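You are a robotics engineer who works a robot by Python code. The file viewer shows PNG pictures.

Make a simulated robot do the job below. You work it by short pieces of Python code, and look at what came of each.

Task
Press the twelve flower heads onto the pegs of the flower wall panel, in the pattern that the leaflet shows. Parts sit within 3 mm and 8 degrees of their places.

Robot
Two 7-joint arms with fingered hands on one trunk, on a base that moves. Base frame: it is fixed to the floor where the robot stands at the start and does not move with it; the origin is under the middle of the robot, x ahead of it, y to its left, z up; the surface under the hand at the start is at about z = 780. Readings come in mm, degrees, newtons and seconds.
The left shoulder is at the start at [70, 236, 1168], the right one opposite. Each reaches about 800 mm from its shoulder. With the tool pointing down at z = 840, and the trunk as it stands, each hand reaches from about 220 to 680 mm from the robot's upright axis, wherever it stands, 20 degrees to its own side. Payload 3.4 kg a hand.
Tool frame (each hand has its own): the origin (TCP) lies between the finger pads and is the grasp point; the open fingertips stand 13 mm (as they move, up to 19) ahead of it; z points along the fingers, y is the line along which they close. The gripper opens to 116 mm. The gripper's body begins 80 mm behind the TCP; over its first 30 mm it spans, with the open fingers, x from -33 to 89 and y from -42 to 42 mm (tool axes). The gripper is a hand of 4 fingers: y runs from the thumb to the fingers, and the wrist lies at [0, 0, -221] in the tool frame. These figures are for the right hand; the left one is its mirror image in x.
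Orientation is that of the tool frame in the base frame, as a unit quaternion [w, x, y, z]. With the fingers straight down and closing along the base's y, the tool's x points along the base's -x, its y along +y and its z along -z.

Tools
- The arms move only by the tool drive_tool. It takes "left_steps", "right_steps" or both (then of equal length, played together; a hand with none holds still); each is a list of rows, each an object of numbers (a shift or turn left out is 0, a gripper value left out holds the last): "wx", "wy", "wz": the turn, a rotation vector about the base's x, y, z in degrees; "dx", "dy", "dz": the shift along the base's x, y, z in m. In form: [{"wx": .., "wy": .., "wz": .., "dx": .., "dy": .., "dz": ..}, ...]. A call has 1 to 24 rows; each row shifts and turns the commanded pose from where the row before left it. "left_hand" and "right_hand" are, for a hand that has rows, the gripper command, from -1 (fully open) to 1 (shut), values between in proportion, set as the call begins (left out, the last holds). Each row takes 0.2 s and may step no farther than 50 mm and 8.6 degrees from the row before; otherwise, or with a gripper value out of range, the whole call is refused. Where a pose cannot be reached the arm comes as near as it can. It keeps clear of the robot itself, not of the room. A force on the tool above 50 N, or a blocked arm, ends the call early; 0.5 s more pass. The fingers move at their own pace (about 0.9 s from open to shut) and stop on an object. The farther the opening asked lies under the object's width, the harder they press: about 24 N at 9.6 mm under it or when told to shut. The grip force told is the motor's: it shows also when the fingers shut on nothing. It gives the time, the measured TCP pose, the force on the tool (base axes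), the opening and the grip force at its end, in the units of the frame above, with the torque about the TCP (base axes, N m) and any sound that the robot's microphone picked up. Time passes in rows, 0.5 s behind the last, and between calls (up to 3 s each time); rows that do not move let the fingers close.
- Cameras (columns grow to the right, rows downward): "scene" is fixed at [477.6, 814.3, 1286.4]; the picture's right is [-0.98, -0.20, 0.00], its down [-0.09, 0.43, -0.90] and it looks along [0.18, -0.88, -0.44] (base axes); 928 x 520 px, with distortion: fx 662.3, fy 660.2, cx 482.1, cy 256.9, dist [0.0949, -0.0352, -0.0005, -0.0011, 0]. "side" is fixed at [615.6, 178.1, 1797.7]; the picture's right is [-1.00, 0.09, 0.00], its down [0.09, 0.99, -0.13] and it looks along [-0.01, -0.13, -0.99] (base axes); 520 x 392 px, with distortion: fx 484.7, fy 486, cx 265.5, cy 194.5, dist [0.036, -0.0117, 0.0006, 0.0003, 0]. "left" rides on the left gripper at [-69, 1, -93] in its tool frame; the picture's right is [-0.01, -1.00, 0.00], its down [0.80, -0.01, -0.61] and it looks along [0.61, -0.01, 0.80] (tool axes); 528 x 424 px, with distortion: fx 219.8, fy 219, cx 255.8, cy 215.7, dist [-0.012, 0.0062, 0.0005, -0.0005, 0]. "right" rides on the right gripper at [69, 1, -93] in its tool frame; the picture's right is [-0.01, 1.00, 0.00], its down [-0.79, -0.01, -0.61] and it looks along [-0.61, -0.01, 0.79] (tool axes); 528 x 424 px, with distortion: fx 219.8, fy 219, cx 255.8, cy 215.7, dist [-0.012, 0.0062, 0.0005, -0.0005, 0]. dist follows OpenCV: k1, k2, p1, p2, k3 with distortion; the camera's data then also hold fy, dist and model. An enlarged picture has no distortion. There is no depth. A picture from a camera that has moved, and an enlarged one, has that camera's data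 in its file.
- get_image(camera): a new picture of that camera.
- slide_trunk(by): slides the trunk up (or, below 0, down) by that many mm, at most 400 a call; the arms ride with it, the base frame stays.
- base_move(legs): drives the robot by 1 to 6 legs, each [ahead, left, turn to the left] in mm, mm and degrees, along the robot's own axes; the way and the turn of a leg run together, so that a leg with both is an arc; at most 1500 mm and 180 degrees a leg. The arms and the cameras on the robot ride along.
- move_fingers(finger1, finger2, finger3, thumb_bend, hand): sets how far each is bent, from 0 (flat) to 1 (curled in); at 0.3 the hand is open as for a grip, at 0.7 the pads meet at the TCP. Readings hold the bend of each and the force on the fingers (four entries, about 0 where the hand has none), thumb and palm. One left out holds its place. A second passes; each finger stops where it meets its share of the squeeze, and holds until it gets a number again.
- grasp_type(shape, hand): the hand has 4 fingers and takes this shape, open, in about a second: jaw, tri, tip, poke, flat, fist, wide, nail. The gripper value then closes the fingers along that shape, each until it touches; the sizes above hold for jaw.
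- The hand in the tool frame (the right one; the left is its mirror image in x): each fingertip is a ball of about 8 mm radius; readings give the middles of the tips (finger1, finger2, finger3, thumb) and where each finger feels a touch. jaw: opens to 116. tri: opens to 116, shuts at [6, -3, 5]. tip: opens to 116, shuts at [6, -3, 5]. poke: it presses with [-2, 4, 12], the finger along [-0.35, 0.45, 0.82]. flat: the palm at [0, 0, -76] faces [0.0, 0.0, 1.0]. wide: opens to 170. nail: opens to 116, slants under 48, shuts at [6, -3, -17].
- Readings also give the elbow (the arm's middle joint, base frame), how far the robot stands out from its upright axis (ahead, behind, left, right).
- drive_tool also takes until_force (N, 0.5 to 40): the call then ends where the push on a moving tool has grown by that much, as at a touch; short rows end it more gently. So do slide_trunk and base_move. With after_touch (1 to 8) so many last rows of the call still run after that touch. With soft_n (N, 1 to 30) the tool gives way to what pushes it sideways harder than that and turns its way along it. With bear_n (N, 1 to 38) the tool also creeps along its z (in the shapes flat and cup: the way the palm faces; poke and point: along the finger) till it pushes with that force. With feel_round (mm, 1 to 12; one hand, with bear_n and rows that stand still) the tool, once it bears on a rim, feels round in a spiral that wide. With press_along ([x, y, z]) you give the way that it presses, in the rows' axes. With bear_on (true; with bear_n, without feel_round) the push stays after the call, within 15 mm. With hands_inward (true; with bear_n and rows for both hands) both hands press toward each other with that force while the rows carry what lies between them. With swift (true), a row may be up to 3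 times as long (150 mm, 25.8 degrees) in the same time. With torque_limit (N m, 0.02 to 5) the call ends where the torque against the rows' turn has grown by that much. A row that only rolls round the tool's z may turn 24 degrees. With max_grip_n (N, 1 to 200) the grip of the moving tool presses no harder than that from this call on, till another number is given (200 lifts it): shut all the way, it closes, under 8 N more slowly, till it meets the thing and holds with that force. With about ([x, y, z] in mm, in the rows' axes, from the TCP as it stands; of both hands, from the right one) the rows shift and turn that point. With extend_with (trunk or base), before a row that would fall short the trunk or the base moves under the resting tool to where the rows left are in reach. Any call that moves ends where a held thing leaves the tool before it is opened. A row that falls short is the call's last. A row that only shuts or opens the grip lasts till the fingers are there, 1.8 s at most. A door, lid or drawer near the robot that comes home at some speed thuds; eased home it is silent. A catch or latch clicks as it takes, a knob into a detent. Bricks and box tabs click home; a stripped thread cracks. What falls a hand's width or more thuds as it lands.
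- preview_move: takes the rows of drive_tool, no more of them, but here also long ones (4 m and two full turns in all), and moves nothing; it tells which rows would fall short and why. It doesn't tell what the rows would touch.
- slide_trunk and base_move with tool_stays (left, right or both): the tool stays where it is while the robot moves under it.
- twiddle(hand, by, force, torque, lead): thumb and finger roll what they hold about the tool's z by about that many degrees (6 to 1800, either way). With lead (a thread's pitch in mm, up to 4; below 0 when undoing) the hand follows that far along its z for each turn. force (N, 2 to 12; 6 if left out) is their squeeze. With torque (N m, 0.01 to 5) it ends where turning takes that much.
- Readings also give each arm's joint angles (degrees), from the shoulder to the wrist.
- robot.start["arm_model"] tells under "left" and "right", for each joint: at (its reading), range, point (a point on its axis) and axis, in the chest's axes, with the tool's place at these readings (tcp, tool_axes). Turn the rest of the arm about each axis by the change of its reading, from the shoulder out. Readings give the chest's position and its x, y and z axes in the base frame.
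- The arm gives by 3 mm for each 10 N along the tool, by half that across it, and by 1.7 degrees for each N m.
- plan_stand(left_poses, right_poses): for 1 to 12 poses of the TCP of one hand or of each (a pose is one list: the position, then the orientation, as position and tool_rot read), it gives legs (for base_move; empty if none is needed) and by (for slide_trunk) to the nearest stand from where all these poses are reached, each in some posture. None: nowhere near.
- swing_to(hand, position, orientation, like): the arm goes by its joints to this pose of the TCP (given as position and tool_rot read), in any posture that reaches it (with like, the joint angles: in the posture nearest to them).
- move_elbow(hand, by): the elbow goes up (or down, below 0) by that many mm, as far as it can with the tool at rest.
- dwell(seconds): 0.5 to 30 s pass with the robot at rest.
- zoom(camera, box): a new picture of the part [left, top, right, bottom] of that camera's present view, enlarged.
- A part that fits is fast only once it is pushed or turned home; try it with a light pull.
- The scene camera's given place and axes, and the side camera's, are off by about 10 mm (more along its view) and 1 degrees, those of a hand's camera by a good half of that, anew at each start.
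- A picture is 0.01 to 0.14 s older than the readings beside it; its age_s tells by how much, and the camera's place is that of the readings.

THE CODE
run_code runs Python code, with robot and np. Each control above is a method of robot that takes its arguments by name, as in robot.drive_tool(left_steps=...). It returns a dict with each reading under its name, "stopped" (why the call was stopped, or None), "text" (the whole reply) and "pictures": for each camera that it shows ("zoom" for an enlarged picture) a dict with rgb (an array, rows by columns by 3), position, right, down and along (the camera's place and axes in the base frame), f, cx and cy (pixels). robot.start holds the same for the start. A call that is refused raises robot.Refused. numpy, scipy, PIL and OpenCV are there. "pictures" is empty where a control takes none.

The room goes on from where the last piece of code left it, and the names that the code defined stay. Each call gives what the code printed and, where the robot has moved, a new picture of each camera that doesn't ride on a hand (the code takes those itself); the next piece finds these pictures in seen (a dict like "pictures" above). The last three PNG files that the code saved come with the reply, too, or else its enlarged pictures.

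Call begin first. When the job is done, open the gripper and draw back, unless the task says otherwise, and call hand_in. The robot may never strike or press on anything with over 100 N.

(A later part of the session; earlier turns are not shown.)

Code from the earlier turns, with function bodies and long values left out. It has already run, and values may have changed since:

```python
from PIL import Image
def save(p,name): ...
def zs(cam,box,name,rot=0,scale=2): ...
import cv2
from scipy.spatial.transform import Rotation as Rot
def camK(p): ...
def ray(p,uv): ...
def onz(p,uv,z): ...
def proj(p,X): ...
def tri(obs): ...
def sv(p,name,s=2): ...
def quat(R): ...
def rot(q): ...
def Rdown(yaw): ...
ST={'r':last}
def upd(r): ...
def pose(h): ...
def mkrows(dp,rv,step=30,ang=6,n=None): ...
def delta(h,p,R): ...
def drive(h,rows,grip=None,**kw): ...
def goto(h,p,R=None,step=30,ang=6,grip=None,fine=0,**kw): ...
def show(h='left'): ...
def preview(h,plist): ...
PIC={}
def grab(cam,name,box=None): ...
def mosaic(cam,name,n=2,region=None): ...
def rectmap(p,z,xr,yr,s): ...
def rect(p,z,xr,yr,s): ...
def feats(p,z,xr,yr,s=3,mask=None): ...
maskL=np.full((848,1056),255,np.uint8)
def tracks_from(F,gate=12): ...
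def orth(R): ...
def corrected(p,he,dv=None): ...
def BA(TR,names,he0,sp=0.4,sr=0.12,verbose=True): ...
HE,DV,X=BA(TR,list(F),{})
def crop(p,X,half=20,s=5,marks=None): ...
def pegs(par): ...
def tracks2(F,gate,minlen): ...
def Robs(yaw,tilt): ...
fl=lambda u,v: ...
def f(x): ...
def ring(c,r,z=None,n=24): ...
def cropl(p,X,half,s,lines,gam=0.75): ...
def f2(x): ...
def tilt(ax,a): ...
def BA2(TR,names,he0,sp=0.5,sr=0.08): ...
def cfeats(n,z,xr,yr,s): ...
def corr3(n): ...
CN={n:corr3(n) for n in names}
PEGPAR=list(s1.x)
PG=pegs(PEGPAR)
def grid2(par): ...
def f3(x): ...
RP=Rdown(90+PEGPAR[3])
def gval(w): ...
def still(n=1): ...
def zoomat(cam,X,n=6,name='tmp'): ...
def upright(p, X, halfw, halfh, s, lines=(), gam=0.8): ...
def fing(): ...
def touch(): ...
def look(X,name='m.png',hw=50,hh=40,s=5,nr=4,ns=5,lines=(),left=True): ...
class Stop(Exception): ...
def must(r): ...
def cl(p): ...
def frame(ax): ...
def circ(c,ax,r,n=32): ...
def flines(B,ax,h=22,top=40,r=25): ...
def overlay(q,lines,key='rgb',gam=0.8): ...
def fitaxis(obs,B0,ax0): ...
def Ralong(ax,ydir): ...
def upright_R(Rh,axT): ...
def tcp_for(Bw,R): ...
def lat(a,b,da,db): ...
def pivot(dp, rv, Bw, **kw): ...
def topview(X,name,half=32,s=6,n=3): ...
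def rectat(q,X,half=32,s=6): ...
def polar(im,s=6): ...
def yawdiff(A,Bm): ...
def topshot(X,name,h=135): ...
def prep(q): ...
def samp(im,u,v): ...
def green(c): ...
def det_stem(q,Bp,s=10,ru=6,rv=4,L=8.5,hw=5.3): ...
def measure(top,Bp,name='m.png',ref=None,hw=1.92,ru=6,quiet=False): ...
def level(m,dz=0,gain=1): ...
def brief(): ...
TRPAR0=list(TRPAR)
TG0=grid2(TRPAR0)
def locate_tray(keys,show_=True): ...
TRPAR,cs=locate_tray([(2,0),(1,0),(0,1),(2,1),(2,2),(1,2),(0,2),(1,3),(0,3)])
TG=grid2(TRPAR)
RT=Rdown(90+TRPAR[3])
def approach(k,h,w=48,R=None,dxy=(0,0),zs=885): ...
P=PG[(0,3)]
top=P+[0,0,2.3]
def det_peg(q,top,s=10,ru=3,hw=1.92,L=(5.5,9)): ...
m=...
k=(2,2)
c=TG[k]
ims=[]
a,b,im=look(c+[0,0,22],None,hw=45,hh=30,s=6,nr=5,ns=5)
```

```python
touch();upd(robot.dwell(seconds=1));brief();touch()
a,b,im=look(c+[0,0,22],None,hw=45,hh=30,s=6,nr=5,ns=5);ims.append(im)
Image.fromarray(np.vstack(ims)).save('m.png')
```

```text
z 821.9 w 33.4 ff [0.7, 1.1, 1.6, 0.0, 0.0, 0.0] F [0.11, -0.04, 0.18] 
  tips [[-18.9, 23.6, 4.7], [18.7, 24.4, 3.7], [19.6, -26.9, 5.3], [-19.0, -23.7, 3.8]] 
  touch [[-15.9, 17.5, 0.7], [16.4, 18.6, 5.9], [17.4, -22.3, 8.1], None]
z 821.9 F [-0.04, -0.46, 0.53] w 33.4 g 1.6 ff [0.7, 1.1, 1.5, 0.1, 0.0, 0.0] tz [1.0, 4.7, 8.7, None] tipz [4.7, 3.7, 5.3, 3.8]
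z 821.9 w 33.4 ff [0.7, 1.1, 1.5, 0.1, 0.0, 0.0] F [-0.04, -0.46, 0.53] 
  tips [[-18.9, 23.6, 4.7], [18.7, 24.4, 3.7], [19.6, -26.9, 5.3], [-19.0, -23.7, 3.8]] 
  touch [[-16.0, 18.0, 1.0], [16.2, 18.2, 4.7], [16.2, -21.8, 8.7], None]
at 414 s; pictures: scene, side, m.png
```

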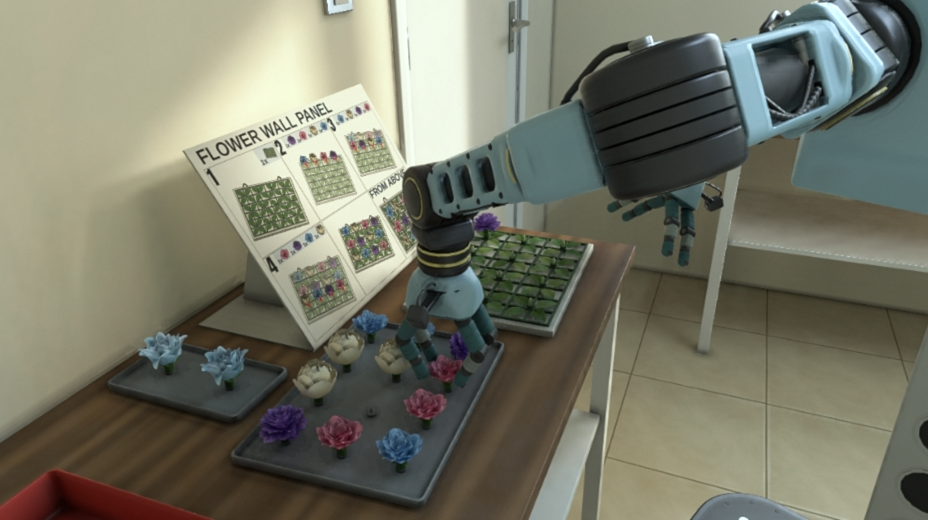

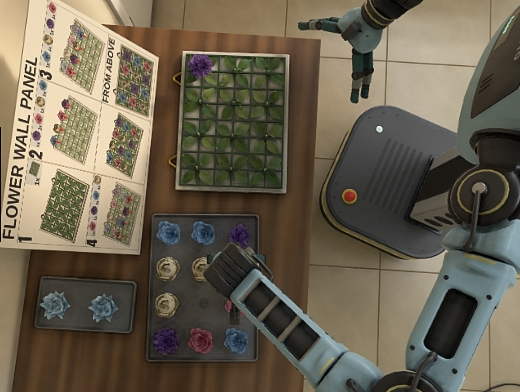

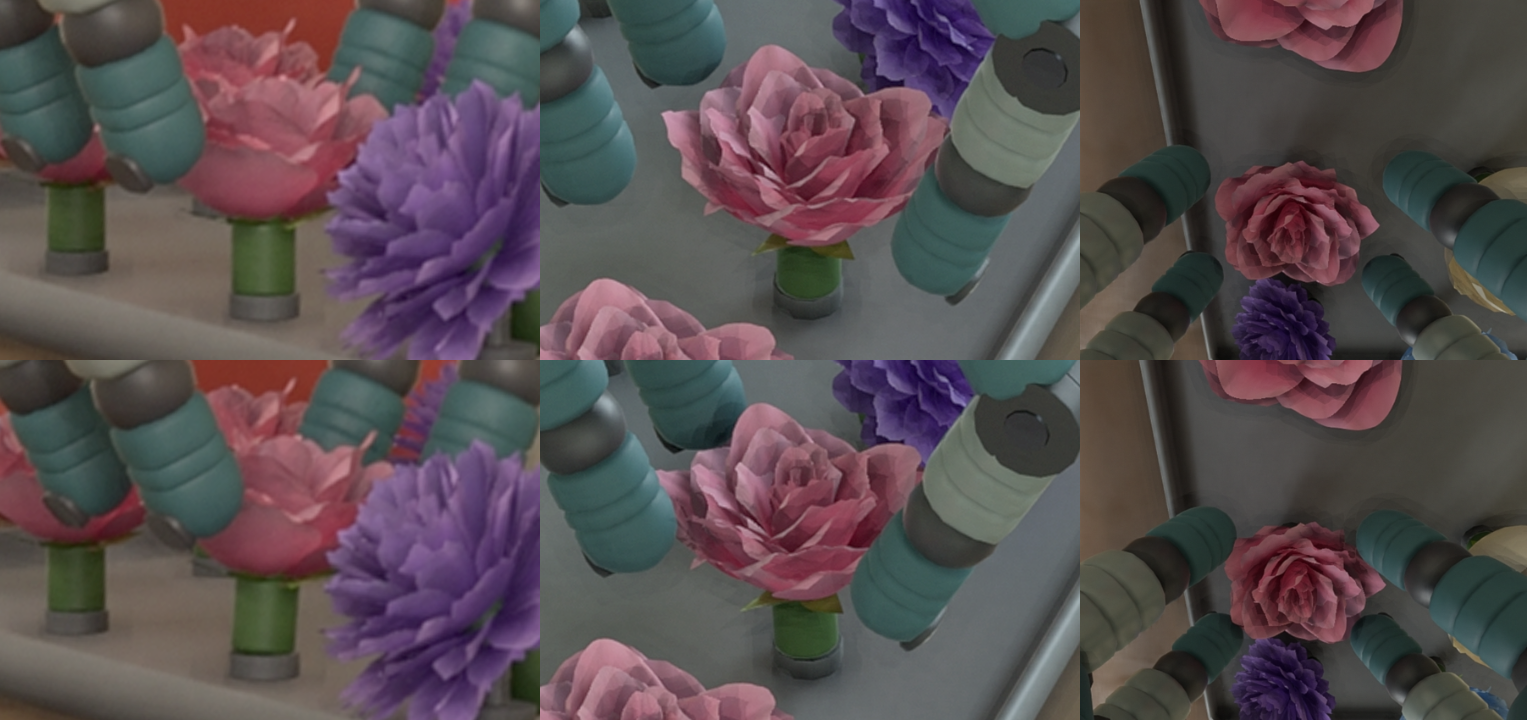

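```python
must(drive('left',still(3),grip=gval(46),max_grip_n=3))
from scipy.spatial import ConvexHull
KIND={(0,0):'purple',(0,1):'cream',(0,2):'cream',(0,3):'blue',(1,0):'pink',(1,1):'purple',(1,2):'cream',(1,3):'blue',(2,0):'blue',(2,1):'pink',(2,2):'pink',(2,3):'purple'}
def bgmask(q,left):
    im=cv2.GaussianBlur(np.asarray(q['rgb']),(0,0),0.6).astype(np.float32)
    mx,mn=im.max(2),im.min(2);sat=(mx-mn)/(mx+1)
    m=(sat<(0.13 if left else 0.17))&(mx<135)&(mx>30)
    if not left: m&=(im[...,2]>im[...,0]-3)
    if left: m&=maskL>0
    m=cv2.morphologyEx(m.astype(np.uint8),cv2.MORPH_OPEN,np.ones((3,3),np.uint8))
    return m>0
VW=[(CN[n],bgmask(CN[n],True)) for n in ['T0','T1','T2','T3','T4','T5','D4','D5']]
c0=corrected(PIC['S1'],HE['scene']);VW.append((c0,bgmask(c0,False)))
gx,gy,gz=np.meshgrid(np.arange(-30,30.1,1),np.arange(-30,30.1,1),np.arange(12,56,1.),indexing='ij');VX=np.stack([gx,gy,gz],-1).reshape(-1,3)
Ry0=Rot.from_euler('z',TRPAR0[3],degrees=True)
def carve(kinds):
    bad=np.zeros(len(VX));n=np.zeros(len(VX))
    for k in TG0:
        if KIND[k] not in kinds: continue
        W=Ry0.apply(VX)+TG0[k]
        for q,mk in VW:
            K,d,R,cc=camK(q);Y=(W-cc)@R.T;u=np.round(Y[:,0]/Y[:,2]*K[0,0]+K[0,2]).astype(int);v=np.round(Y[:,1]/Y[:,2]*K[1,1]+K[1,2]).astype(int)
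            ok=(u>=0)&(v>=0)&(u<mk.shape[1])&(v<mk.shape[0])
            bad[ok]+=mk[v[ok],u[ok]];n[ok]+=1
    return bad.reshape(gx.shape),n.reshape(gx.shape)
import matplotlib;matplotlib.use('Agg');import matplotlib.pyplot as plt
CV={'rose':carve(['pink','blue']),'dahlia':carve(['purple']),'peony':carve(['cream'])}
fig,axs=plt.subplots(3,7,figsize=(17,7.5))
for r_,(nm,(bad,n)) in enumerate(CV.items()):
    hs={'rose':[20,23,26,29,32,35,38],'dahlia':[14,17,20,23,26,29,32],'peony':[22,26,30,34,38,42,46]}[nm]
    for j,h in enumerate(hs):
        axs[r_,j].imshow(np.minimum(bad[::-1,::-1,h-12],8),extent=(30.5,-30.5,-30.5,30.5),cmap='viridis_r');axs[r_,j].set_title('%s h=%d'%(nm,h))
plt.tight_layout();plt.savefig('m.png',dpi=90);plt.close()
```

```text
Traceback (most recent call last):
  File "code80", line 27, in <module>
    import matplotlib;matplotlib.use('Agg');import matplotlib.pyplot as plt
    ^^^^^^^^^^^^^^^^^
ModuleNotFoundError: No module named 'matplotlib'
at 417 s; pictures: scene, side
```

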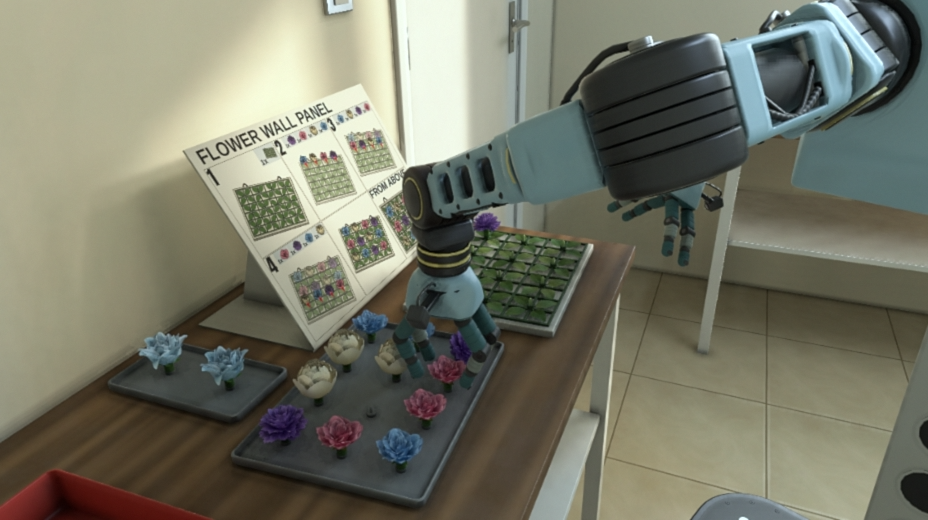

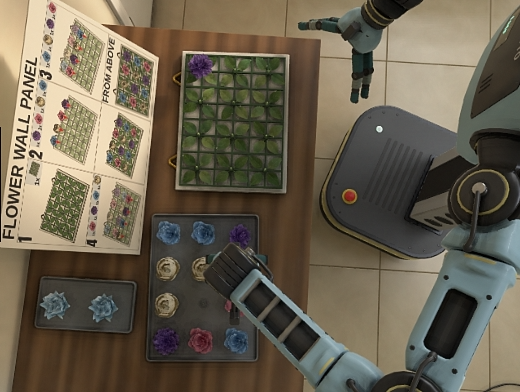

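```python
rows=[]
for nm,(bad,n) in CV.items():
    hs={'rose':[20,23,26,29,32,35,38],'dahlia':[14,17,20,23,26,29,32],'peony':[22,26,30,34,38,42,46]}[nm];row=[]
    for h in hs:
        g=(255-np.minimum(bad[::-1,::-1,h-12],8)*31).astype(np.uint8)
        g=cv2.applyColorMap(cv2.resize(g,None,fx=3,fy=3,interpolation=cv2.INTER_NEAREST),cv2.COLORMAP_VIRIDIS)[...,::-1].copy()
        cv2.circle(g,(91,91),72,(255,0,0),1);cv2.putText(g,'%s %d'%(nm,h),(2,12),0,0.45,(255,255,255));row.append(g)
    rows.append(np.hstack(row))
Image.fromarray(np.vstack(rows)).save('m.png')
```

```text
Traceback (most recent call last):
  File "code81", line 3, in <module>
    for nm,(bad,n) in CV.items():
                      ^^
NameError: name 'CV' is not defined
at 417 s; pictures: none, as the robot has not moved
```

```python
CV={'rose':carve(['pink','blue']),'dahlia':carve(['purple']),'peony':carve(['cream'])}
rows=[]
for nm,(bad,n) in CV.items():
    hs={'rose':[20,23,26,29,32,35,38],'dahlia':[14,17,20,23,26,29,32],'peony':[22,26,30,34,38,42,46]}[nm];row=[]
    for h in hs:
        g=(255-np.minimum(bad[::-1,::-1,h-12],8)*31).astype(np.uint8)
        g=cv2.applyColorMap(cv2.resize(g,None,fx=3,fy=3,interpolation=cv2.INTER_NEAREST),cv2.COLORMAP_VIRIDIS)[...,::-1].copy()
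        cv2.circle(g,(91,91),72,(255,0,0),1);cv2.putText(g,'%s %d'%(nm,h),(2,12),0,0.45,(255,255,255));row.append(g)
    rows.append(np.hstack(row))
Image.fromarray(np.vstack(rows)).save('m.png')
```

```text
at 417 s; pictures: m.png
```

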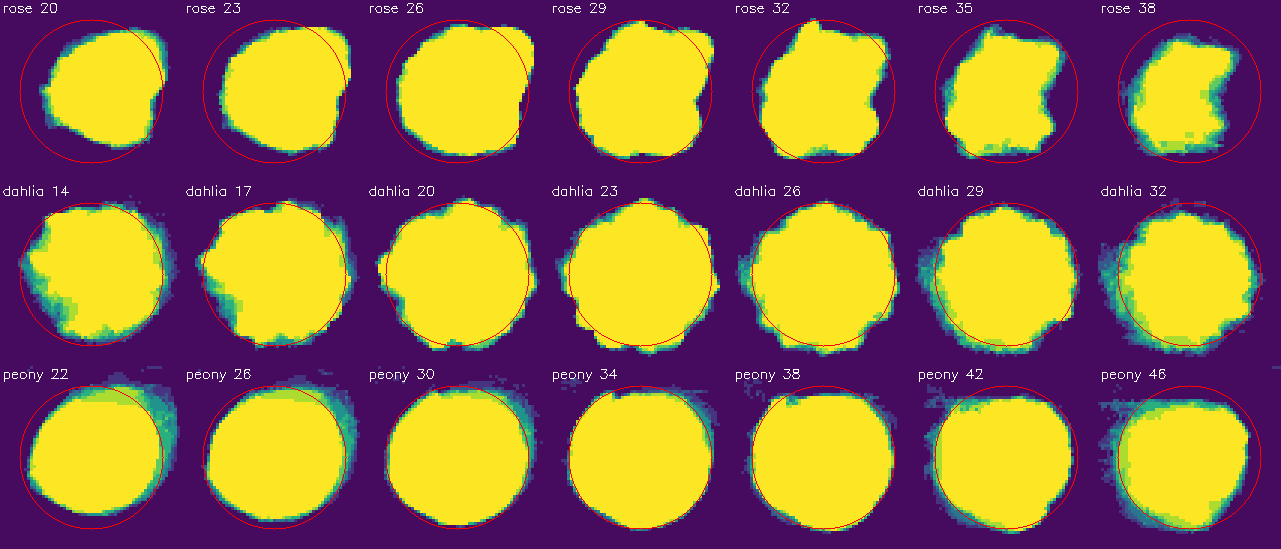

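```python
cr=corrected(PIC['R1'],HE['right']);im=cv2.GaussianBlur(PIC['R1']['rgb'],(0,0),0.8).astype(np.float32)
notblue=cv2.erode((im[...,2]<im[...,0]+2).astype(np.uint8),np.ones((3,3),np.uint8))>0
occ=CV['rose'][0]<2
for k_ in [(1,3),(0,3)]:
    uv=np.round(proj(cr,Ry0.apply(VX)+TG0[k_])).astype(int)
    occ&=~notblue[uv[:,1],uv[:,0]].reshape(gx.shape)
from scipy.ndimage import label
lb,nl=label(occ);occ=lb==np.argmax(np.bincount(lb[lb>0]))
HULL={'rose':VX[occ.ravel()]}
for nm,hmax in (('dahlia',41),('peony',50)):
    o=(CV[nm][0]<1)&(gz<=hmax)&(gz>=14);lb,nl=label(o);HULL[nm]=VX[(lb==np.argmax(np.bincount(lb[lb>0]))).ravel()]
def surf(P_):
    H=ConvexHull(P_);out=[]
    for s_ in H.simplices:
        A,B_,C_=P_[s_];n=int(max(np.linalg.norm(A-B_),np.linalg.norm(A-C_),np.linalg.norm(B_-C_))/0.6)+1
        u,v=np.meshgrid(np.arange(n+1)/n,np.arange(n+1)/n);ok=u+v<=1
        out.append(A+u[ok][:,None]*(B_-A)+v[ok][:,None]*(C_-A))
    return np.unique(np.round(np.vstack(out)*2)/2,axis=0)
SURF={k_:surf(v) for k_,v in HULL.items()}
for az in range(0,360,30):
    d=np.array([np.cos(np.radians(az)),np.sin(np.radians(az)),0]);s_=SURF['rose']@d;sel=s_>s_.max()-0.7
    print(az,round(s_.max(),1),SURF['rose'][sel,2].min(),SURF['rose'][sel,2].max(),end=' | ')
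print()
def contacts(nm,off,h,Rl):
    Q=Rl.inv().apply(SURF[nm]-[off[0],off[1],h]);out=[]
    for sx,sy in((-1,1),(1,1),(1,-1),(-1,-1)):
        dx=Q[:,0]-sx*19;dz=Q[:,2]-4.7
        # ball, and the slanted link above it
        r2=64-dx**2;ok=r2>0;rr=np.sqrt(r2[ok]);z=dz[ok];al=np.radians(24)
        reach=np.where(z>-rr*np.sin(al),np.sqrt(np.maximum(rr**2-z**2,0))-1e3*(z>rr),rr/np.cos(al)+z*np.tan(al))
        y=sy*Q[ok,1]+reach;i=y.argmax();w=np.exp((y-y.max())/0.15);w/=w.sum()
        out.append((y.max(),float(w@Q[ok,2]),float(w@dx[ok])*sx))
    return np.array(out)
for h in (32,33.5,35): print(h,contacts('rose',(0,0),h,Rdown(90)).T)
print('dahlia',contacts('dahlia',(0,0),30,Rdown(90)).T)
```

```text
0 23.0 27.0 32.5 | 30 22.2 29.5 33.0 | 60 19.9 24.0 31.0 | 90 21.0 27.0 33.0 | 120 23.6 29.0 34.0 | 150 24.6 30.0 32.5 | 180 22.0 26.5 34.0 | 210 24.8 22.5 30.5 | 240 25.0 22.0 28.0 | 270 25.0 22.5 26.0 | 300 25.8 24.5 27.5 | 330 24.7 24.0 27.0 | 
32 [[25.73 26.41 26.19 20.16]
 [ 1.44  4.9   5.97  4.47]
 [-3.68 -3.15 -5.16 -6.12]]
33.5 [[26.35 26.42 25.81 20.09]
 [ 2.72  5.21  7.13  5.43]
 [-3.76 -3.43 -4.86 -6.16]]
35 [[26.66 26.19 24.96 19.66]
 [ 4.05  5.78  8.34  5.54]
 [-3.87 -3.76 -4.55 -6.07]]
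dahlia [[28.31 27.31 25.63 24.54]
 [ 4.8   4.91  7.32  5.92]
 [-5.48 -5.5  -3.74 -4.2 ]]
at 417 s; pictures: none, as the robot has not moved
```

```python
from scipy.optimize import minimize
def Rloc(x,base): return Rot.from_rotvec([x[4],x[5],0],degrees=True)*Rdown(base+x[3])
def cost(x,nm,base,zt=5.2):
    c_=contacts(nm,x[:2],x[2],Rloc(x,base))
    return ((c_[:,0]-c_[:,0].mean())**2).sum()+((c_[:,1]-zt)**2).sum()+0.02*x[3]**2+0.03*(x[4]**2+x[5]**2)+0.03*(x[0]**2+x[1]**2)
SURF={k_:v[::2] for k_,v in SURF.items()}
OPT={}
for nm,h0 in (('rose',33.5),('peony',40)):
    for base in (90,0):
        best=None
        for y0 in(-8,0,8):
            x0=np.array([0,-1,h0,y0,0,0.]);s=minimize(cost,x0,args=(nm,base),method='Nelder-Mead',options=dict(maxfev=500,initial_simplex=np.vstack([x0,x0+np.diag([2,2,2,5,4,4.])])))
            if best is None or s.fun<best.fun: best=s
        OPT[nm,base]=best.x;print(nm,base,best.x,round(best.fun,1));print(contacts(nm,best.x[:2],best.x[2],Rloc(best.x,base)).T)
```

```text
rose 90 [-1.31 -2.44 33.84 -0.52  4.32  2.69] 7.3
[[26.24 23.59 25.84 23.96]
 [ 4.72  5.77  5.77  4.82]
 [-3.51 -4.3  -5.35 -6.  ]]
rose 0 [-1.98 -2.44 33.2   3.16  5.71  1.9 ] 10.6
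[[23.47 26.41 23.63 26.32]
 [ 5.17  4.5   5.92  4.93]
 [-5.19 -4.13 -3.94 -5.15]]
peony 90 [ 0.2   0.1  41.89  0.    1.41 -1.61] 2.9
[[24.42 25.87 24.27 26.  ]
 [ 4.96  4.85  5.43  5.04]
 [-3.67 -5.36 -4.63 -3.79]]
peony 0 [-0.24  0.56 42.3  -1.7   0.18 -1.85] 1.2
[[25.61 24.85 25.62 24.83]
 [ 4.76  4.81  5.36  5.46]
 [-4.17 -5.53 -5.11 -4.59]]
at 417 s; pictures: none, as the robot has not moved
```

```python
def gpose(k,x,base=90):
    Rt=Rot.from_euler('z',TRPAR[3],degrees=True)
    return TG[k]+Rt.apply([x[0],x[1],x[2]]),Rt*Rloc(x,base)
def settle(tgt,R,tol=0.7,n=3):
    for i in range(n):
        e,rv=delta('left',tgt,R)
        if i>0 and np.abs(e).max()<tol: break
        g=1 if i==0 else 0.7
        must(drive('left',mkrows(e*g,rv*g if i==0 else [0,0,0],step=2,ang=2),until_force=2.5))
    print('err',pose('left')[0]-tgt)
XR_=np.array([-1.3,-2.4,33.7,0,4.3,2.7])
tgt,Rg=gpose(k,XR_);settle(tgt,Rg)
def close(w,f,n=5):
    r=drive('left',still(n),grip=gval(w),max_grip_n=f)
    if r['stopped']: r=drive('left',still(3),grip=gval(w),max_grip_n=f)
    return r
close(27,2);brief();touch()
a,b,im=look(c+[0,0,22],None,hw=45,hh=30,s=6,nr=5,ns=5);ims=[im]
close(27,4,4);brief();touch()
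a,b,im=look(c+[0,0,22],None,hw=45,hh=30,s=6,nr=5,ns=5);ims.append(im)
Image.fromarray(np.vstack(ims)).save('m.png')
```

```text
err [-1.95 -0.36  0.09]
z 820.8 F [0.48, -0.26, 0.15] w 33.7 g 1.9 ff [1.8, 0.0, 2.2, 0.1, 0.7, 0.0] tz [6.1, None, 4.9, 5.8] tipz [5.1, 4.1, 5.4, 5.4]
z 820.8 w 33.7 ff [1.8, 0.0, 2.2, 0.1, 0.7, 0.0] F [0.48, -0.26, 0.15] 
  tips [[-18.8, 25.1, 5.1], [19.1, 23.0, 4.1], [18.9, -26.3, 5.4], [-19.6, -24.4, 5.4]] 
  touch [[-17.6, 19.1, 6.1], None, [16.1, -20.9, 4.9], [-14.7, -19.7, 5.8]]
z 820.9 F [0.75, -0.56, 0.26] w 32.9 g 3.6 ff [3.6, 0.6, 3.6, 0.0, 1.3, 0.0] tz [6.0, 7.2, 5.1, 6.1] tipz [5.1, 4.6, 4.1, 4.0]
z 820.9 w 32.9 ff [3.6, 0.6, 3.6, 0.0, 1.3, 0.0] F [0.75, -0.56, 0.26] 
  tips [[-18.8, 25.1, 5.1], [18.7, 21.1, 4.6], [18.5, -25.9, 4.1], [-19.3, -23.4, 4.0]] 
  touch [[-16.3, 19.6, 6.0], [11.8, 17.6, 7.2], [15.7, -20.6, 5.1], [-13.1, -18.3, 6.1]]
at 422 s; pictures: scene, side, m.png
```

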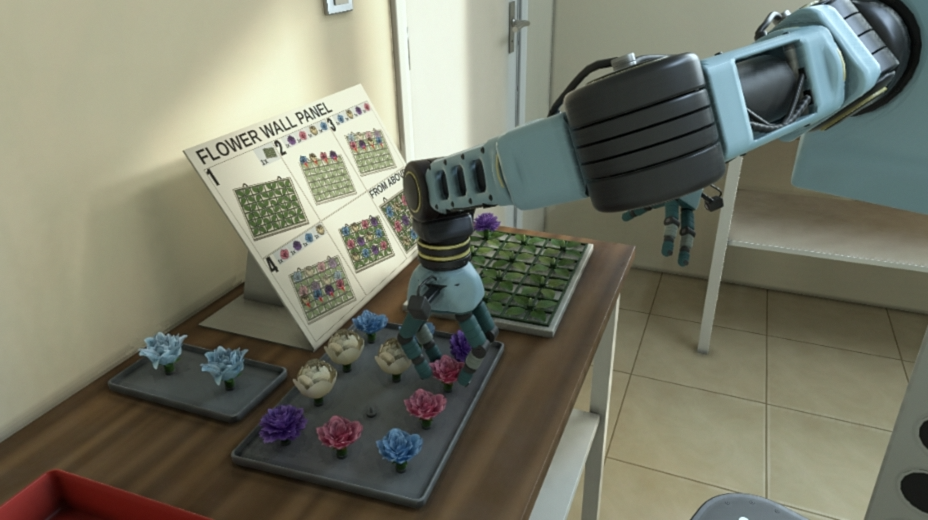

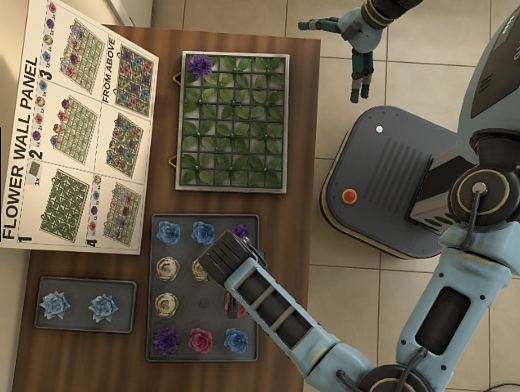

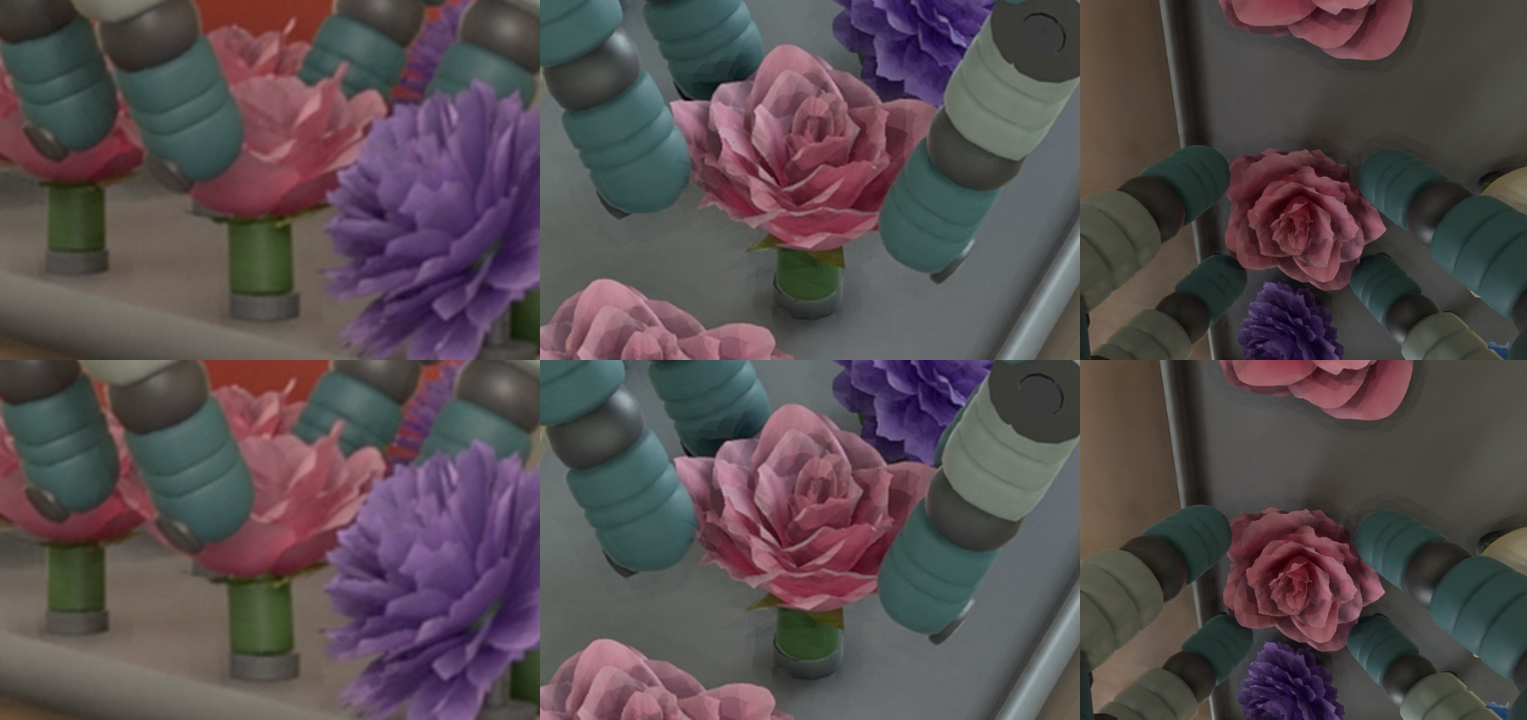

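```python
print(ST['r']['left_bend'])
def bend(y): return float(0.3+(66-abs(y))/145.)
def fingers(ys):
    return upd(robot.move_fingers(hand='left',finger1=bend(ys[0]),finger2=bend(ys[1]),finger3=bend(ys[2]),thumb_bend=bend(ys[3])))
r=fingers([23,17.5,24,19.5]);print(r['stopped'],r['left_bend']);brief();touch()
upd(robot.dwell(seconds=1));brief();touch()
a,b,im=look(c+[0,0,22],'m.png',hw=45,hh=30,s=6,nr=5,ns=5)
```

```text
[0.58, 0.62, 0.58, 0.59]
None [0.57, 0.61, 0.57, 0.62]
z 821.2 F [1.02, -0.25, 1.09] w 33.7 g 3.5 ff [1.3, 1.3, 1.0, 0.1, 3.1, 0.0] tz [7.1, 6.7, 5.1, 7.1] tipz [5.1, 4.6, 5.4, 6.0]
z 821.2 w 33.7 ff [1.3, 1.3, 1.0, 0.1, 3.1, 0.0] F [1.02, -0.25, 1.09] 
  tips [[-18.7, 26.8, 5.1], [18.7, 21.1, 4.6], [19.5, -25.9, 5.4], [-18.9, -22.8, 6.0]] 
  touch [[-16.5, 20.0, 7.1], [12.8, 18.2, 6.7], [16.8, -20.3, 5.1], [-13.6, -17.4, 7.1]]
z 821.1 F [2.04, 0.03, 2.21] w 33.7 g 2.6 ff [1.3, 1.2, 1.1, 0.1, 3.3, 0.0] tz [7.4, 7.6, 4.2, 7.1] tipz [5.1, 4.6, 5.4, 6.0]
z 821.1 w 33.7 ff [1.3, 1.2, 1.1, 0.1, 3.3, 0.0] F [2.04, 0.03, 2.21] 
  tips [[-18.7, 26.8, 5.1], [18.7, 21.1, 4.6], [19.5, -25.9, 5.4], [-18.9, -22.8, 6.0]] 
  touch [[-16.8, 20.4, 7.4], [13.5, 19.1, 7.6], [17.3, -20.2, 4.2], [-13.9, -17.3, 7.1]]
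at 424 s; pictures: scene, side, m.png
```

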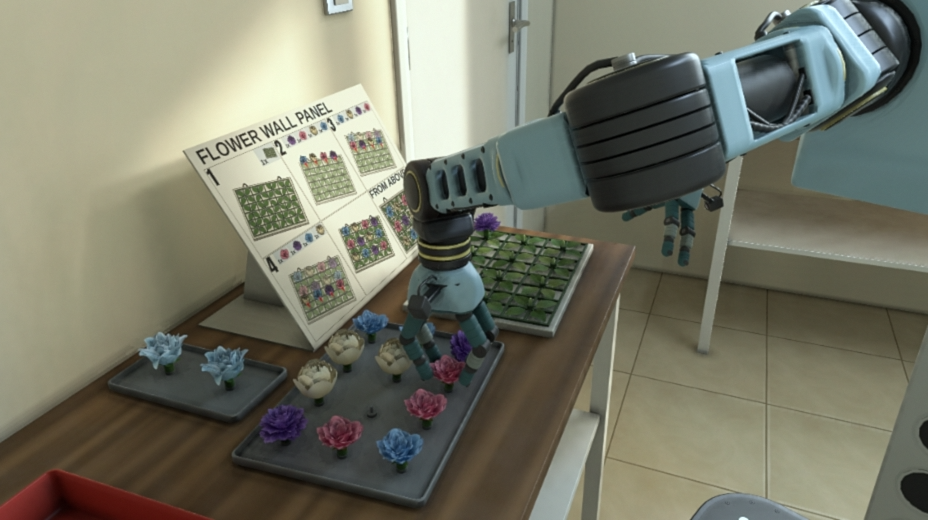

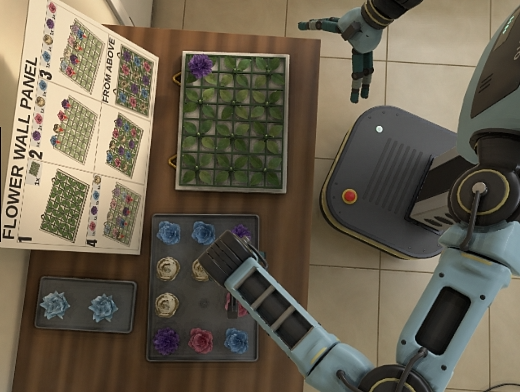

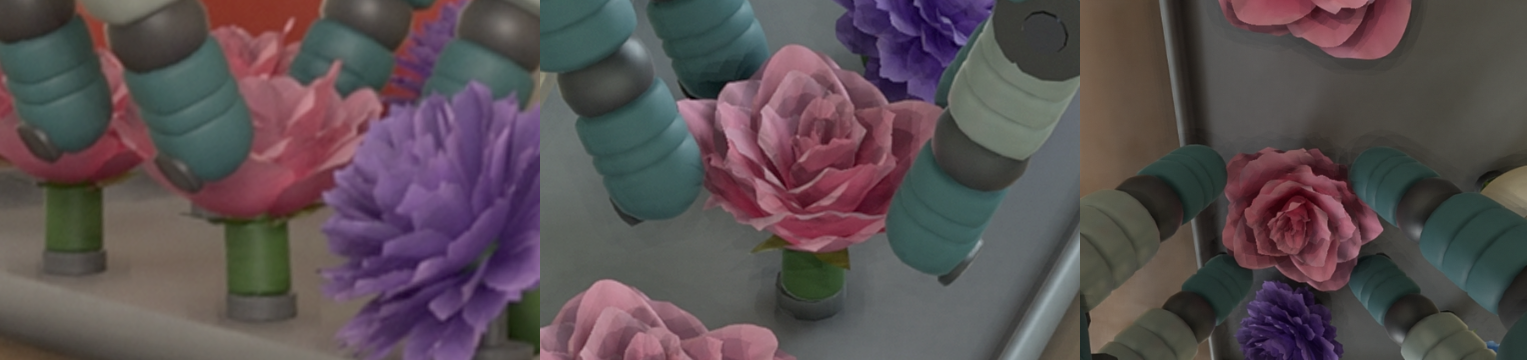

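```python
must(drive('left',still(3),grip=gval(46)));print(ST['r']['left_shape'],ST['r']['left_fingertips'])
TRPAR,cs=locate_tray([(2,0),(1,0),(2,1),(0,1),(0,2),(0,3)]);TG=grid2(TRPAR);RT=Rdown(90+TRPAR[3]);c=TG[k]
XR_=np.array([-1.0,-2.2,33.2,0,4.3,2.7])
tgt,Rg=gpose(k,XR_);settle(tgt,Rg,n=4)
close(24,2);brief()
close(24,5,4);brief();touch()
a,b,im=look(c+[0,0,22],'m.png',hw=45,hh=30,s=6,nr=5,ns=5)
```

```text
jaw [[-19.0, 31.7, 4.6], [19.1, 30.5, 4.9], [19.0, -31.8, 4.6], [-18.3, -31.3, 5.2]]
tray [728.56 212.89  -6.22] shift [6.66 1.58 1.58] res [-0.26 -0.32  0.1  -0.28  0.18  0.25 -0.19  0.23  0.56  0.02 -0.33  0.32] [0.96, 0.96, 0.97, 0.97, 0.97, 0.99]
err [-0.56 -0.07  0.49]
z 820.7 F [-0.07, -0.27, 0.12] w 30.5 g 2.3 ff [2.5, 0.2, 1.9, 0.0, 0.9, 0.1] tz [5.4, None, 4.6, 5.2] tipz [5.2, 4.0, 5.3, 4.1]
z 820.7 F [0.08, 0.09, 0.09] w 29.5 g 5.3 ff [5.4, 1.5, 3.9, 0.0, 3.0, 0.0] tz [4.9, 5.9, 4.3, 5.2] tipz [5.2, 3.3, 4.1, 3.3]
z 820.7 w 29.5 ff [5.4, 1.5, 3.9, 0.0, 3.0, 0.0] F [0.08, 0.09, 0.09] 
  tips [[-18.4, 23.2, 5.2], [19.3, 19.2, 3.3], [18.7, -22.6, 4.1], [-19.4, -20.6, 3.3]] 
  touch [[-17.0, 18.2, 4.9], [14.3, 14.2, 5.9], [16.0, -16.4, 4.3], [-15.7, -15.9, 5.2]]
at 430 s; pictures: scene, side, m.png
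```

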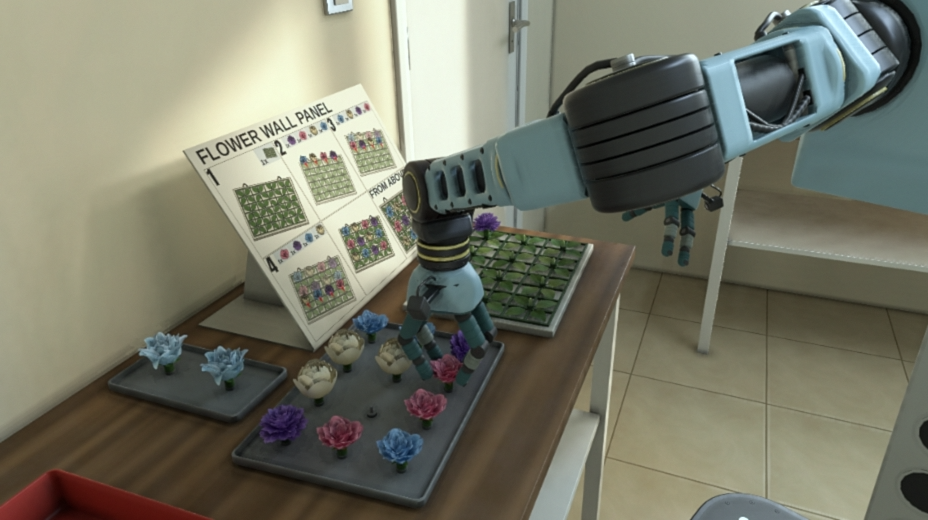

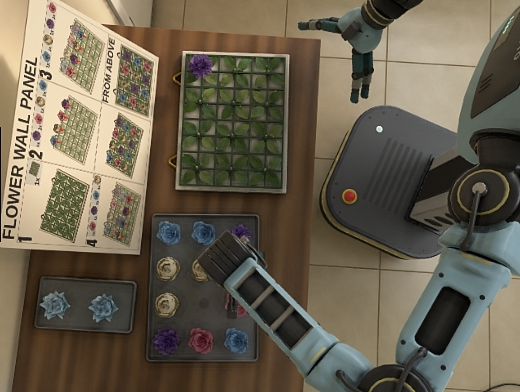

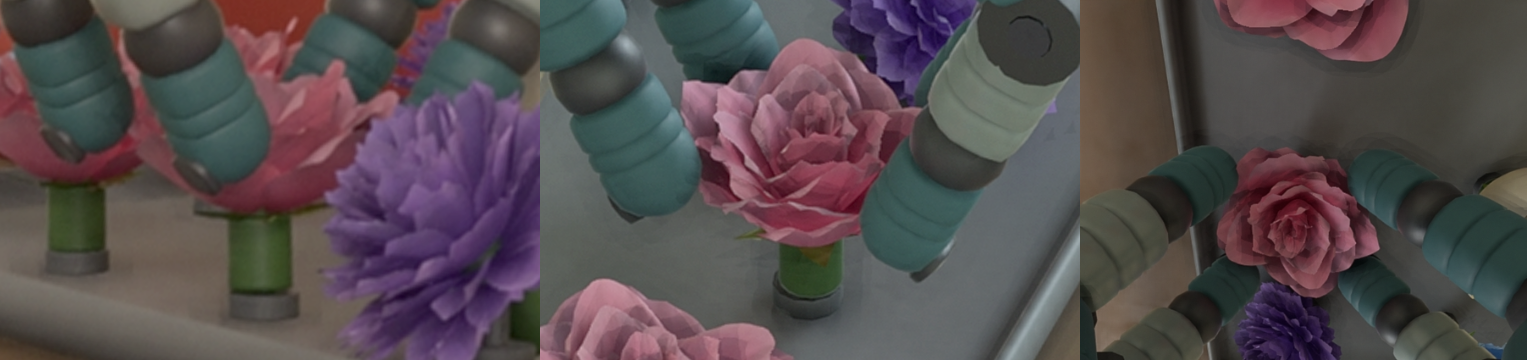

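```python
HREF={'pink':30,'blue':30,'purple':26,'cream':41}
def fmask(im,kind):
    im=im.astype(np.float32);R_,G_,B_=im[...,0],im[...,1],im[...,2]
    if kind=='pink': return np.clip((R_-G_-12)/15,0,1)
    if kind=='blue': return np.clip(np.minimum(B_-R_-14,(B_-G_-4)*2)/12,0,1)
    if kind=='purple': return np.clip((B_-G_-8)/12,0,1)
    return np.clip(np.minimum(R_-B_-10,(R_-G_+2)*3)/8,0,1)
def feat(im,kind):
    m=fmask(im,kind);g=np.log(im.astype(np.float32).mean(2)+10)
    hp=cv2.GaussianBlur(g,(0,0),1.2)-cv2.GaussianBlur(g,(0,0),6)
    mm=cv2.GaussianBlur(m,(0,0),1.2)-cv2.GaussianBlur(m,(0,0),8)
    return np.dstack([hp*cv2.erode(m,np.ones((3,3)))*4,mm]).astype(np.float32)
def spin(q,X,refs,kind,rng=45,s=4):
    A=feat(rectat(q,X,36,s),kind);res=[]
    for qr,Xr,a0 in refs:
        Bf=feat(rectat(qr,Xr,40,s),kind);best=[]
        for ang in np.arange(-rng,rng+0.1,1.):
            M=cv2.getRotationMatrix2D((40*s,40*s),ang,1);M[:,2]-=12*s
            T=cv2.warpAffine(Bf,M,(56*s,56*s));best.append(cv2.matchTemplate(A,T,cv2.TM_CCORR_NORMED).max())
        i=int(np.argmax(best));res.append((i-rng+a0,round(float(best[i]),2)))
    return res   # world yaw of the flower's own frame, degrees
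def oldrefs(kind,views=('T1','T2','T0','D4','T5')):
    out=[]
    for n in views:
        q=CN[n]
        for k_ in TG0:
            if KIND[k_]!=kind: continue
            X=TG0[k_]+[0,0,HREF[kind]];d=q['position']-X;u=proj(q,X)[0]
            if 90<u[1]<420 and 280<u[0]<760 and np.hypot(d[0],d[1])/d[2]<0.9: out.append((q,X,TRPAR0[3]))
    return out
lt=cl(grab('left','ltmp',[132,80,396,292]))
refs=oldrefs('pink');print(len(refs))
print(spin(lt,c+[0,0,31],refs,'pink'))
Image.fromarray(np.hstack([rectat(lt,c+[0,0,31],32,4)]+[rectat(q,X,32,4) for q,X,_ in refs[:5]])).save('m.png')
```

```text
8
[(np.float64(-27.8059977953364), 0.41), (np.float64(-27.8059977953364), 0.35), (np.float64(-27.8059977953364), 0.68), (np.float64(-28.8059977953364), 0.36), (np.float64(-27.8059977953364), 0.29), (np.float64(-27.8059977953364), 0.34), (np.float64(-27.8059977953364), 0.2), (np.float64(-8.805997795336399), 0.23)]
at 430 s; pictures: m.png
```

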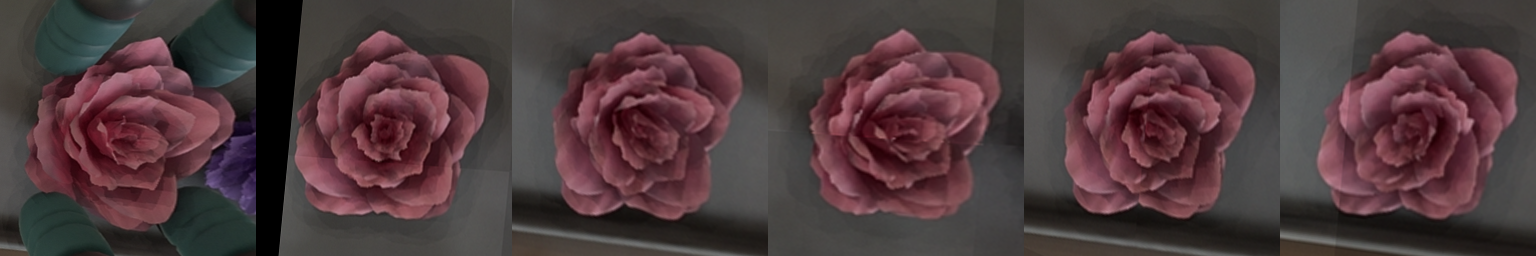

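```python
def bestspin(res):
    res=sorted(res,key=lambda r:-r[1]);a=np.array([r[0] for r in res[:3]]);return float(np.median(a)),res[0][1]
CUR={}
def carry(k,pk,yaw):
    c=TG[k];p0,Rh=pose('left');BT=Rh.inv().apply(c-p0)
    CUR.update(k=k,pk=pk,BT=BT,w=ST['r']['left_width'],top=PG[pk]+[0,0,2.3])
    def chk():
        if ST['r']['left_width']<CUR['w']-3: brief();raise Stop('grip narrowed')
    must(drive('left',mkrows([0,0,14],[0,0,0],step=2.5),until_force=4));brief();chk()
    must(goto('left',[c[0],c[1],864]-Rh.apply(BT),None,step=9));chk()
    Rp=Rot.from_euler('z',PEGPAR[3]-yaw,degrees=True)*Rh;P=PG[pk]
    must(goto('left',[P[0],P[1],864]-Rp.apply(BT),Rp,step=15,ang=3));chk()
    must(goto('left',CUR['top']+[0,0,22]-Rp.apply(BT),Rp,step=8));
    must(goto('left',CUR['top']+[0,0,9]-Rp.apply(BT),Rp,step=4));brief();chk()
def okq(m): return min(m['q'][:2])>2.3 and min(m['q'][2:])>1.3
def align(name='m.png'):
    top=CUR['top'];ims=[]
    m=measure(top,top+[0,0,9],name=None);ims.append(m['im'])
    def need(m):
        if not okq(m):
            Image.fromarray(np.hstack(ims+[m['im']])).save(name);raise Stop('weak detection')
    need(m)
    t=m['tilt'];m2=measure(top,m['B'],name=None,quiet=True);m['tilt']=(t+m2['tilt'])/2
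    if np.linalg.norm(m['tilt'])>12: Image.fromarray(m['im']).save(name);raise Stop('big lean')
    if np.linalg.norm(m['tilt'])<2: m['tilt']=np.zeros(2)
    dz=-min(3,max(0,m['gap']-5));level(m,dz)
    m=measure(top,top+[0,0,m['gap']+dz],name=None);need(m)
    for i in range(8):
        if m['gap']<2.6 and np.linalg.norm(m['off'])<0.9: break
        dz=-min(2.2,max(0,m['gap']-2.0))
        must(drive('left',mkrows([-0.7*m['off'][0],-0.7*m['off'][1],dz],[0,0,0],n=2)))
        m=measure(top,top+[0,0,m['gap']+dz],name=None,ru=3);need(m)
    Image.fromarray(np.hstack(ims+[m['im']])).save(name);CUR['m']=m;return m
carry(k,(0,2),-27.8)
m=align()
```

```text
z 833.7 F [0.1, 0.7, 0.0] w 29.4 g 4.8 ff [5.0, 1.5, 3.6, 0.0, 2.8, 0.0] tz [5.6, 5.8, 4.1, 5.0] tipz [5.2, 3.3, 4.1, 3.3]
z 855.5 F [0.2, -0.3, 0.3] w 29.1 g 3.8 ff [3.5, 1.1, 2.9, 0.0, 1.8, 0.0] tz [4.5, 6.2, 3.1, 5.3] tipz [5.2, 3.7, 3.4, 4.1]
off [-0.6  -0.37] lean [-3.38  0.88] gap 10.9 q [3.6  3.48 2.97 1.95] tcp [ 702.1 -167.7  855.5] F [0.2, -0.3, 0.3] w 29.1
off [ 0.04 -0.66] lean [ 0.63 -0.42] gap 7.9 q [4.14 3.68 2.91 1.89] tcp [ 707.5 -168.6  851.6] F [1.1, 0.1, -0.6] w 29.0
off [-0.22 -0.8 ] lean [1.88 1.08] gap 6.3 q [4.12 3.85 2.89 1.88] tcp [ 707.4 -169.2  851.3] F [0.9, 0.5, -1.1] w 29.0
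off [-0.5   0.45] lean [ 1.13 -0.29] gap 4.3 q [4.13 3.75 2.9  1.89] tcp [ 706.  -167.9  849.1] F [0.8, 0.2, -0.6] w 29.0
off [0.49 0.54] lean [-2.   -0.53] gap 1.1 q [4.08 3.82 2.97 1.89] tcp [ 706.3 -166.6  845. ] F [0.5, 0.5, -0.6] w 30.0
at 447 s; pictures: scene, side, m.png
```

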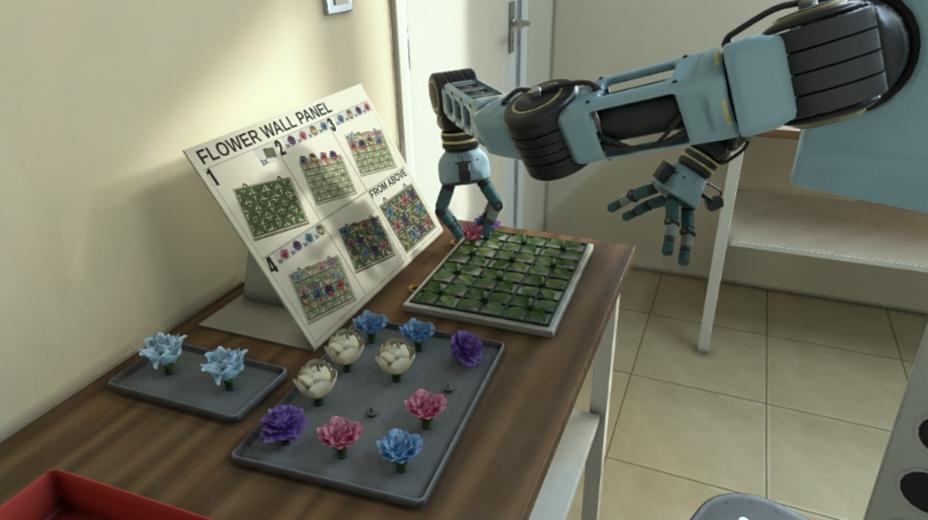

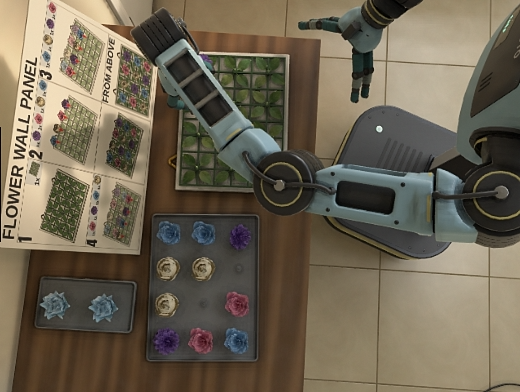

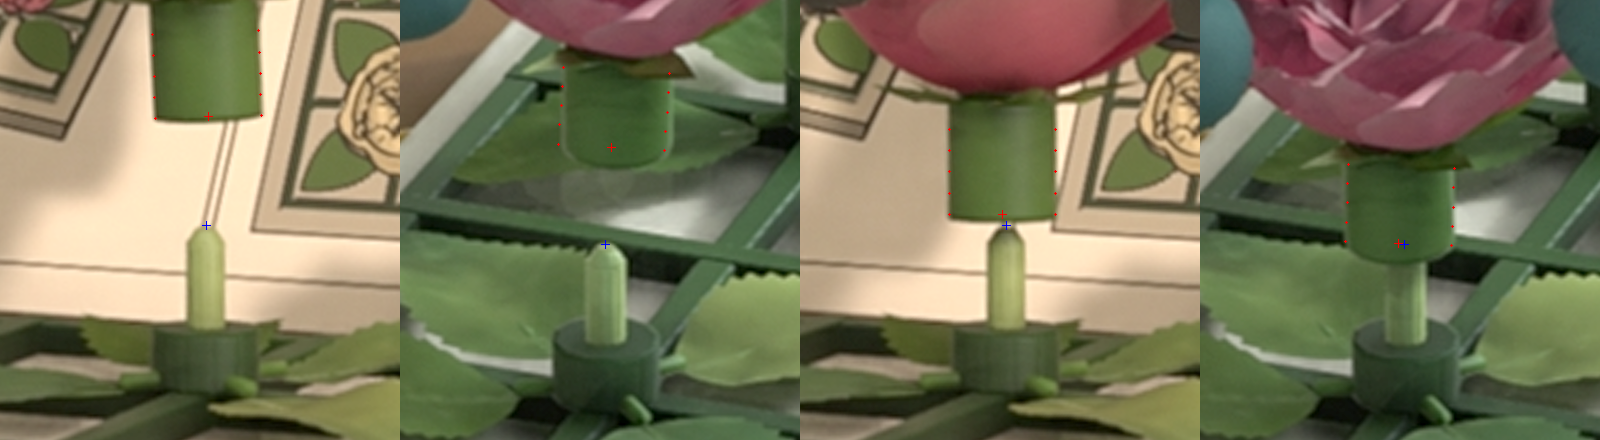

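```python
def insert(name='m.png',depth=3.8):
    top=CUR['top'];m=CUR['m'];w0=ST['r']['left_width'];ims=[];why=None
    for i in range(14):
        corr=-0.5*m['off'] if m['gap']>-0.6 else np.zeros(2)
        dz=-1.0 if (m['gap']<-0.6 or np.linalg.norm(m['off'])<1.0) else (0.0 if m['gap']>0 else 1.0)
        must(drive('left',mkrows([corr[0],corr[1],dz],[0,0,0],n=1)+still(3)))
        m=measure(top,top+[0,0,m['gap']+0.7*dz],name=None,ru=2.5,quiet=True);CUR['m']=m
        r=ST['r'];Fm=r['left_mean force']
        print('gap %.1f'%m['gap'],'off',m['off'],'lean',m['tilt'].round(0),'F',Fm,'w',r['left_width'],'ff',r['left_finger forces'],'q',np.round(m['q'],1))
        ims.append(np.vstack([m['im'][120:380,100:300],m['im'][120:380,500:700]]))
        if m['gap']<=-depth: break
        if np.linalg.norm(m['tilt'])>11: why='lean'
        if r['left_width']<w0-2.2: why='width'
        if Fm[2]>5.2: why='force'
        if Fm[2]>1.6 and m['gap']>-0.8: why='early touch'
        if not okq(m): why='detection'
        if why: break
    else: why='steps'
    Image.fromarray(np.hstack(ims[-6:])).save(name)
    if why: raise Stop(why)
insert()
```

```text
gap 0.2 off [0.65 0.56] lean [3. 1.] F [-0.09, 0.3, 0.03] w 30.0 ff [3.3, 1.1, 2.7, 0.0, 2.5, 0.0] q [4.  3.8 3.  1.9]
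gap -0.6 off [0.04 0.02] lean [1. 1.] F [0.1, -0.37, 0.03] w 30.0 ff [3.1, 1.2, 2.7, 0.0, 2.5, 0.0] q [4.  3.7 2.9 1.9]
gap -1.0 off [-0.44 -0.16] lean [2. 1.] F [-0.02, -0.38, 0.76] w 30.0 ff [3.7, 1.4, 2.4, 0.0, 2.3, 0.0] q [4.  3.7 3.  1.9]
gap -1.6 off [0.03 0.07] lean [ 4. -0.] F [-0.39, 0.68, 1.11] w 28.9 ff [4.5, 0.9, 2.7, 0.0, 2.5, 0.1] q [4.  3.7 3.  1.9]
gap -2.2 off [-0.3  -0.02] lean [ 1. -0.] F [-0.48, 0.69, 2.21] w 29.9 ff [5.7, 1.3, 3.6, 0.0, 2.7, 0.0] q [4.  3.8 3.  1.8]
gap -2.9 off [-0.07 -0.01] lean [-0. -1.] F [-0.06, 0.48, 2.48] w 30.0 ff [5.6, 1.5, 3.6, 0.0, 2.9, 0.0] q [4.  3.8 3.1 1.8]
gap -3.4 off [0.13 0.1 ] lean [ 2. -0.] F [-0.71, 0.26, 3.07] w 30.0 ff [6.0, 1.7, 3.4, 0.1, 2.4, 0.0] q [4.  3.9 3.  1.9]
gap -4.2 off [ 0.07 -0.  ] lean [2. 0.] F [-0.47, 0.17, 3.54] w 29.7 ff [6.0, 1.7, 3.5, 0.0, 2.7, 0.1] q [4.  3.9 3.  1.8]
at 454 s; pictures: scene, side, m.png
```

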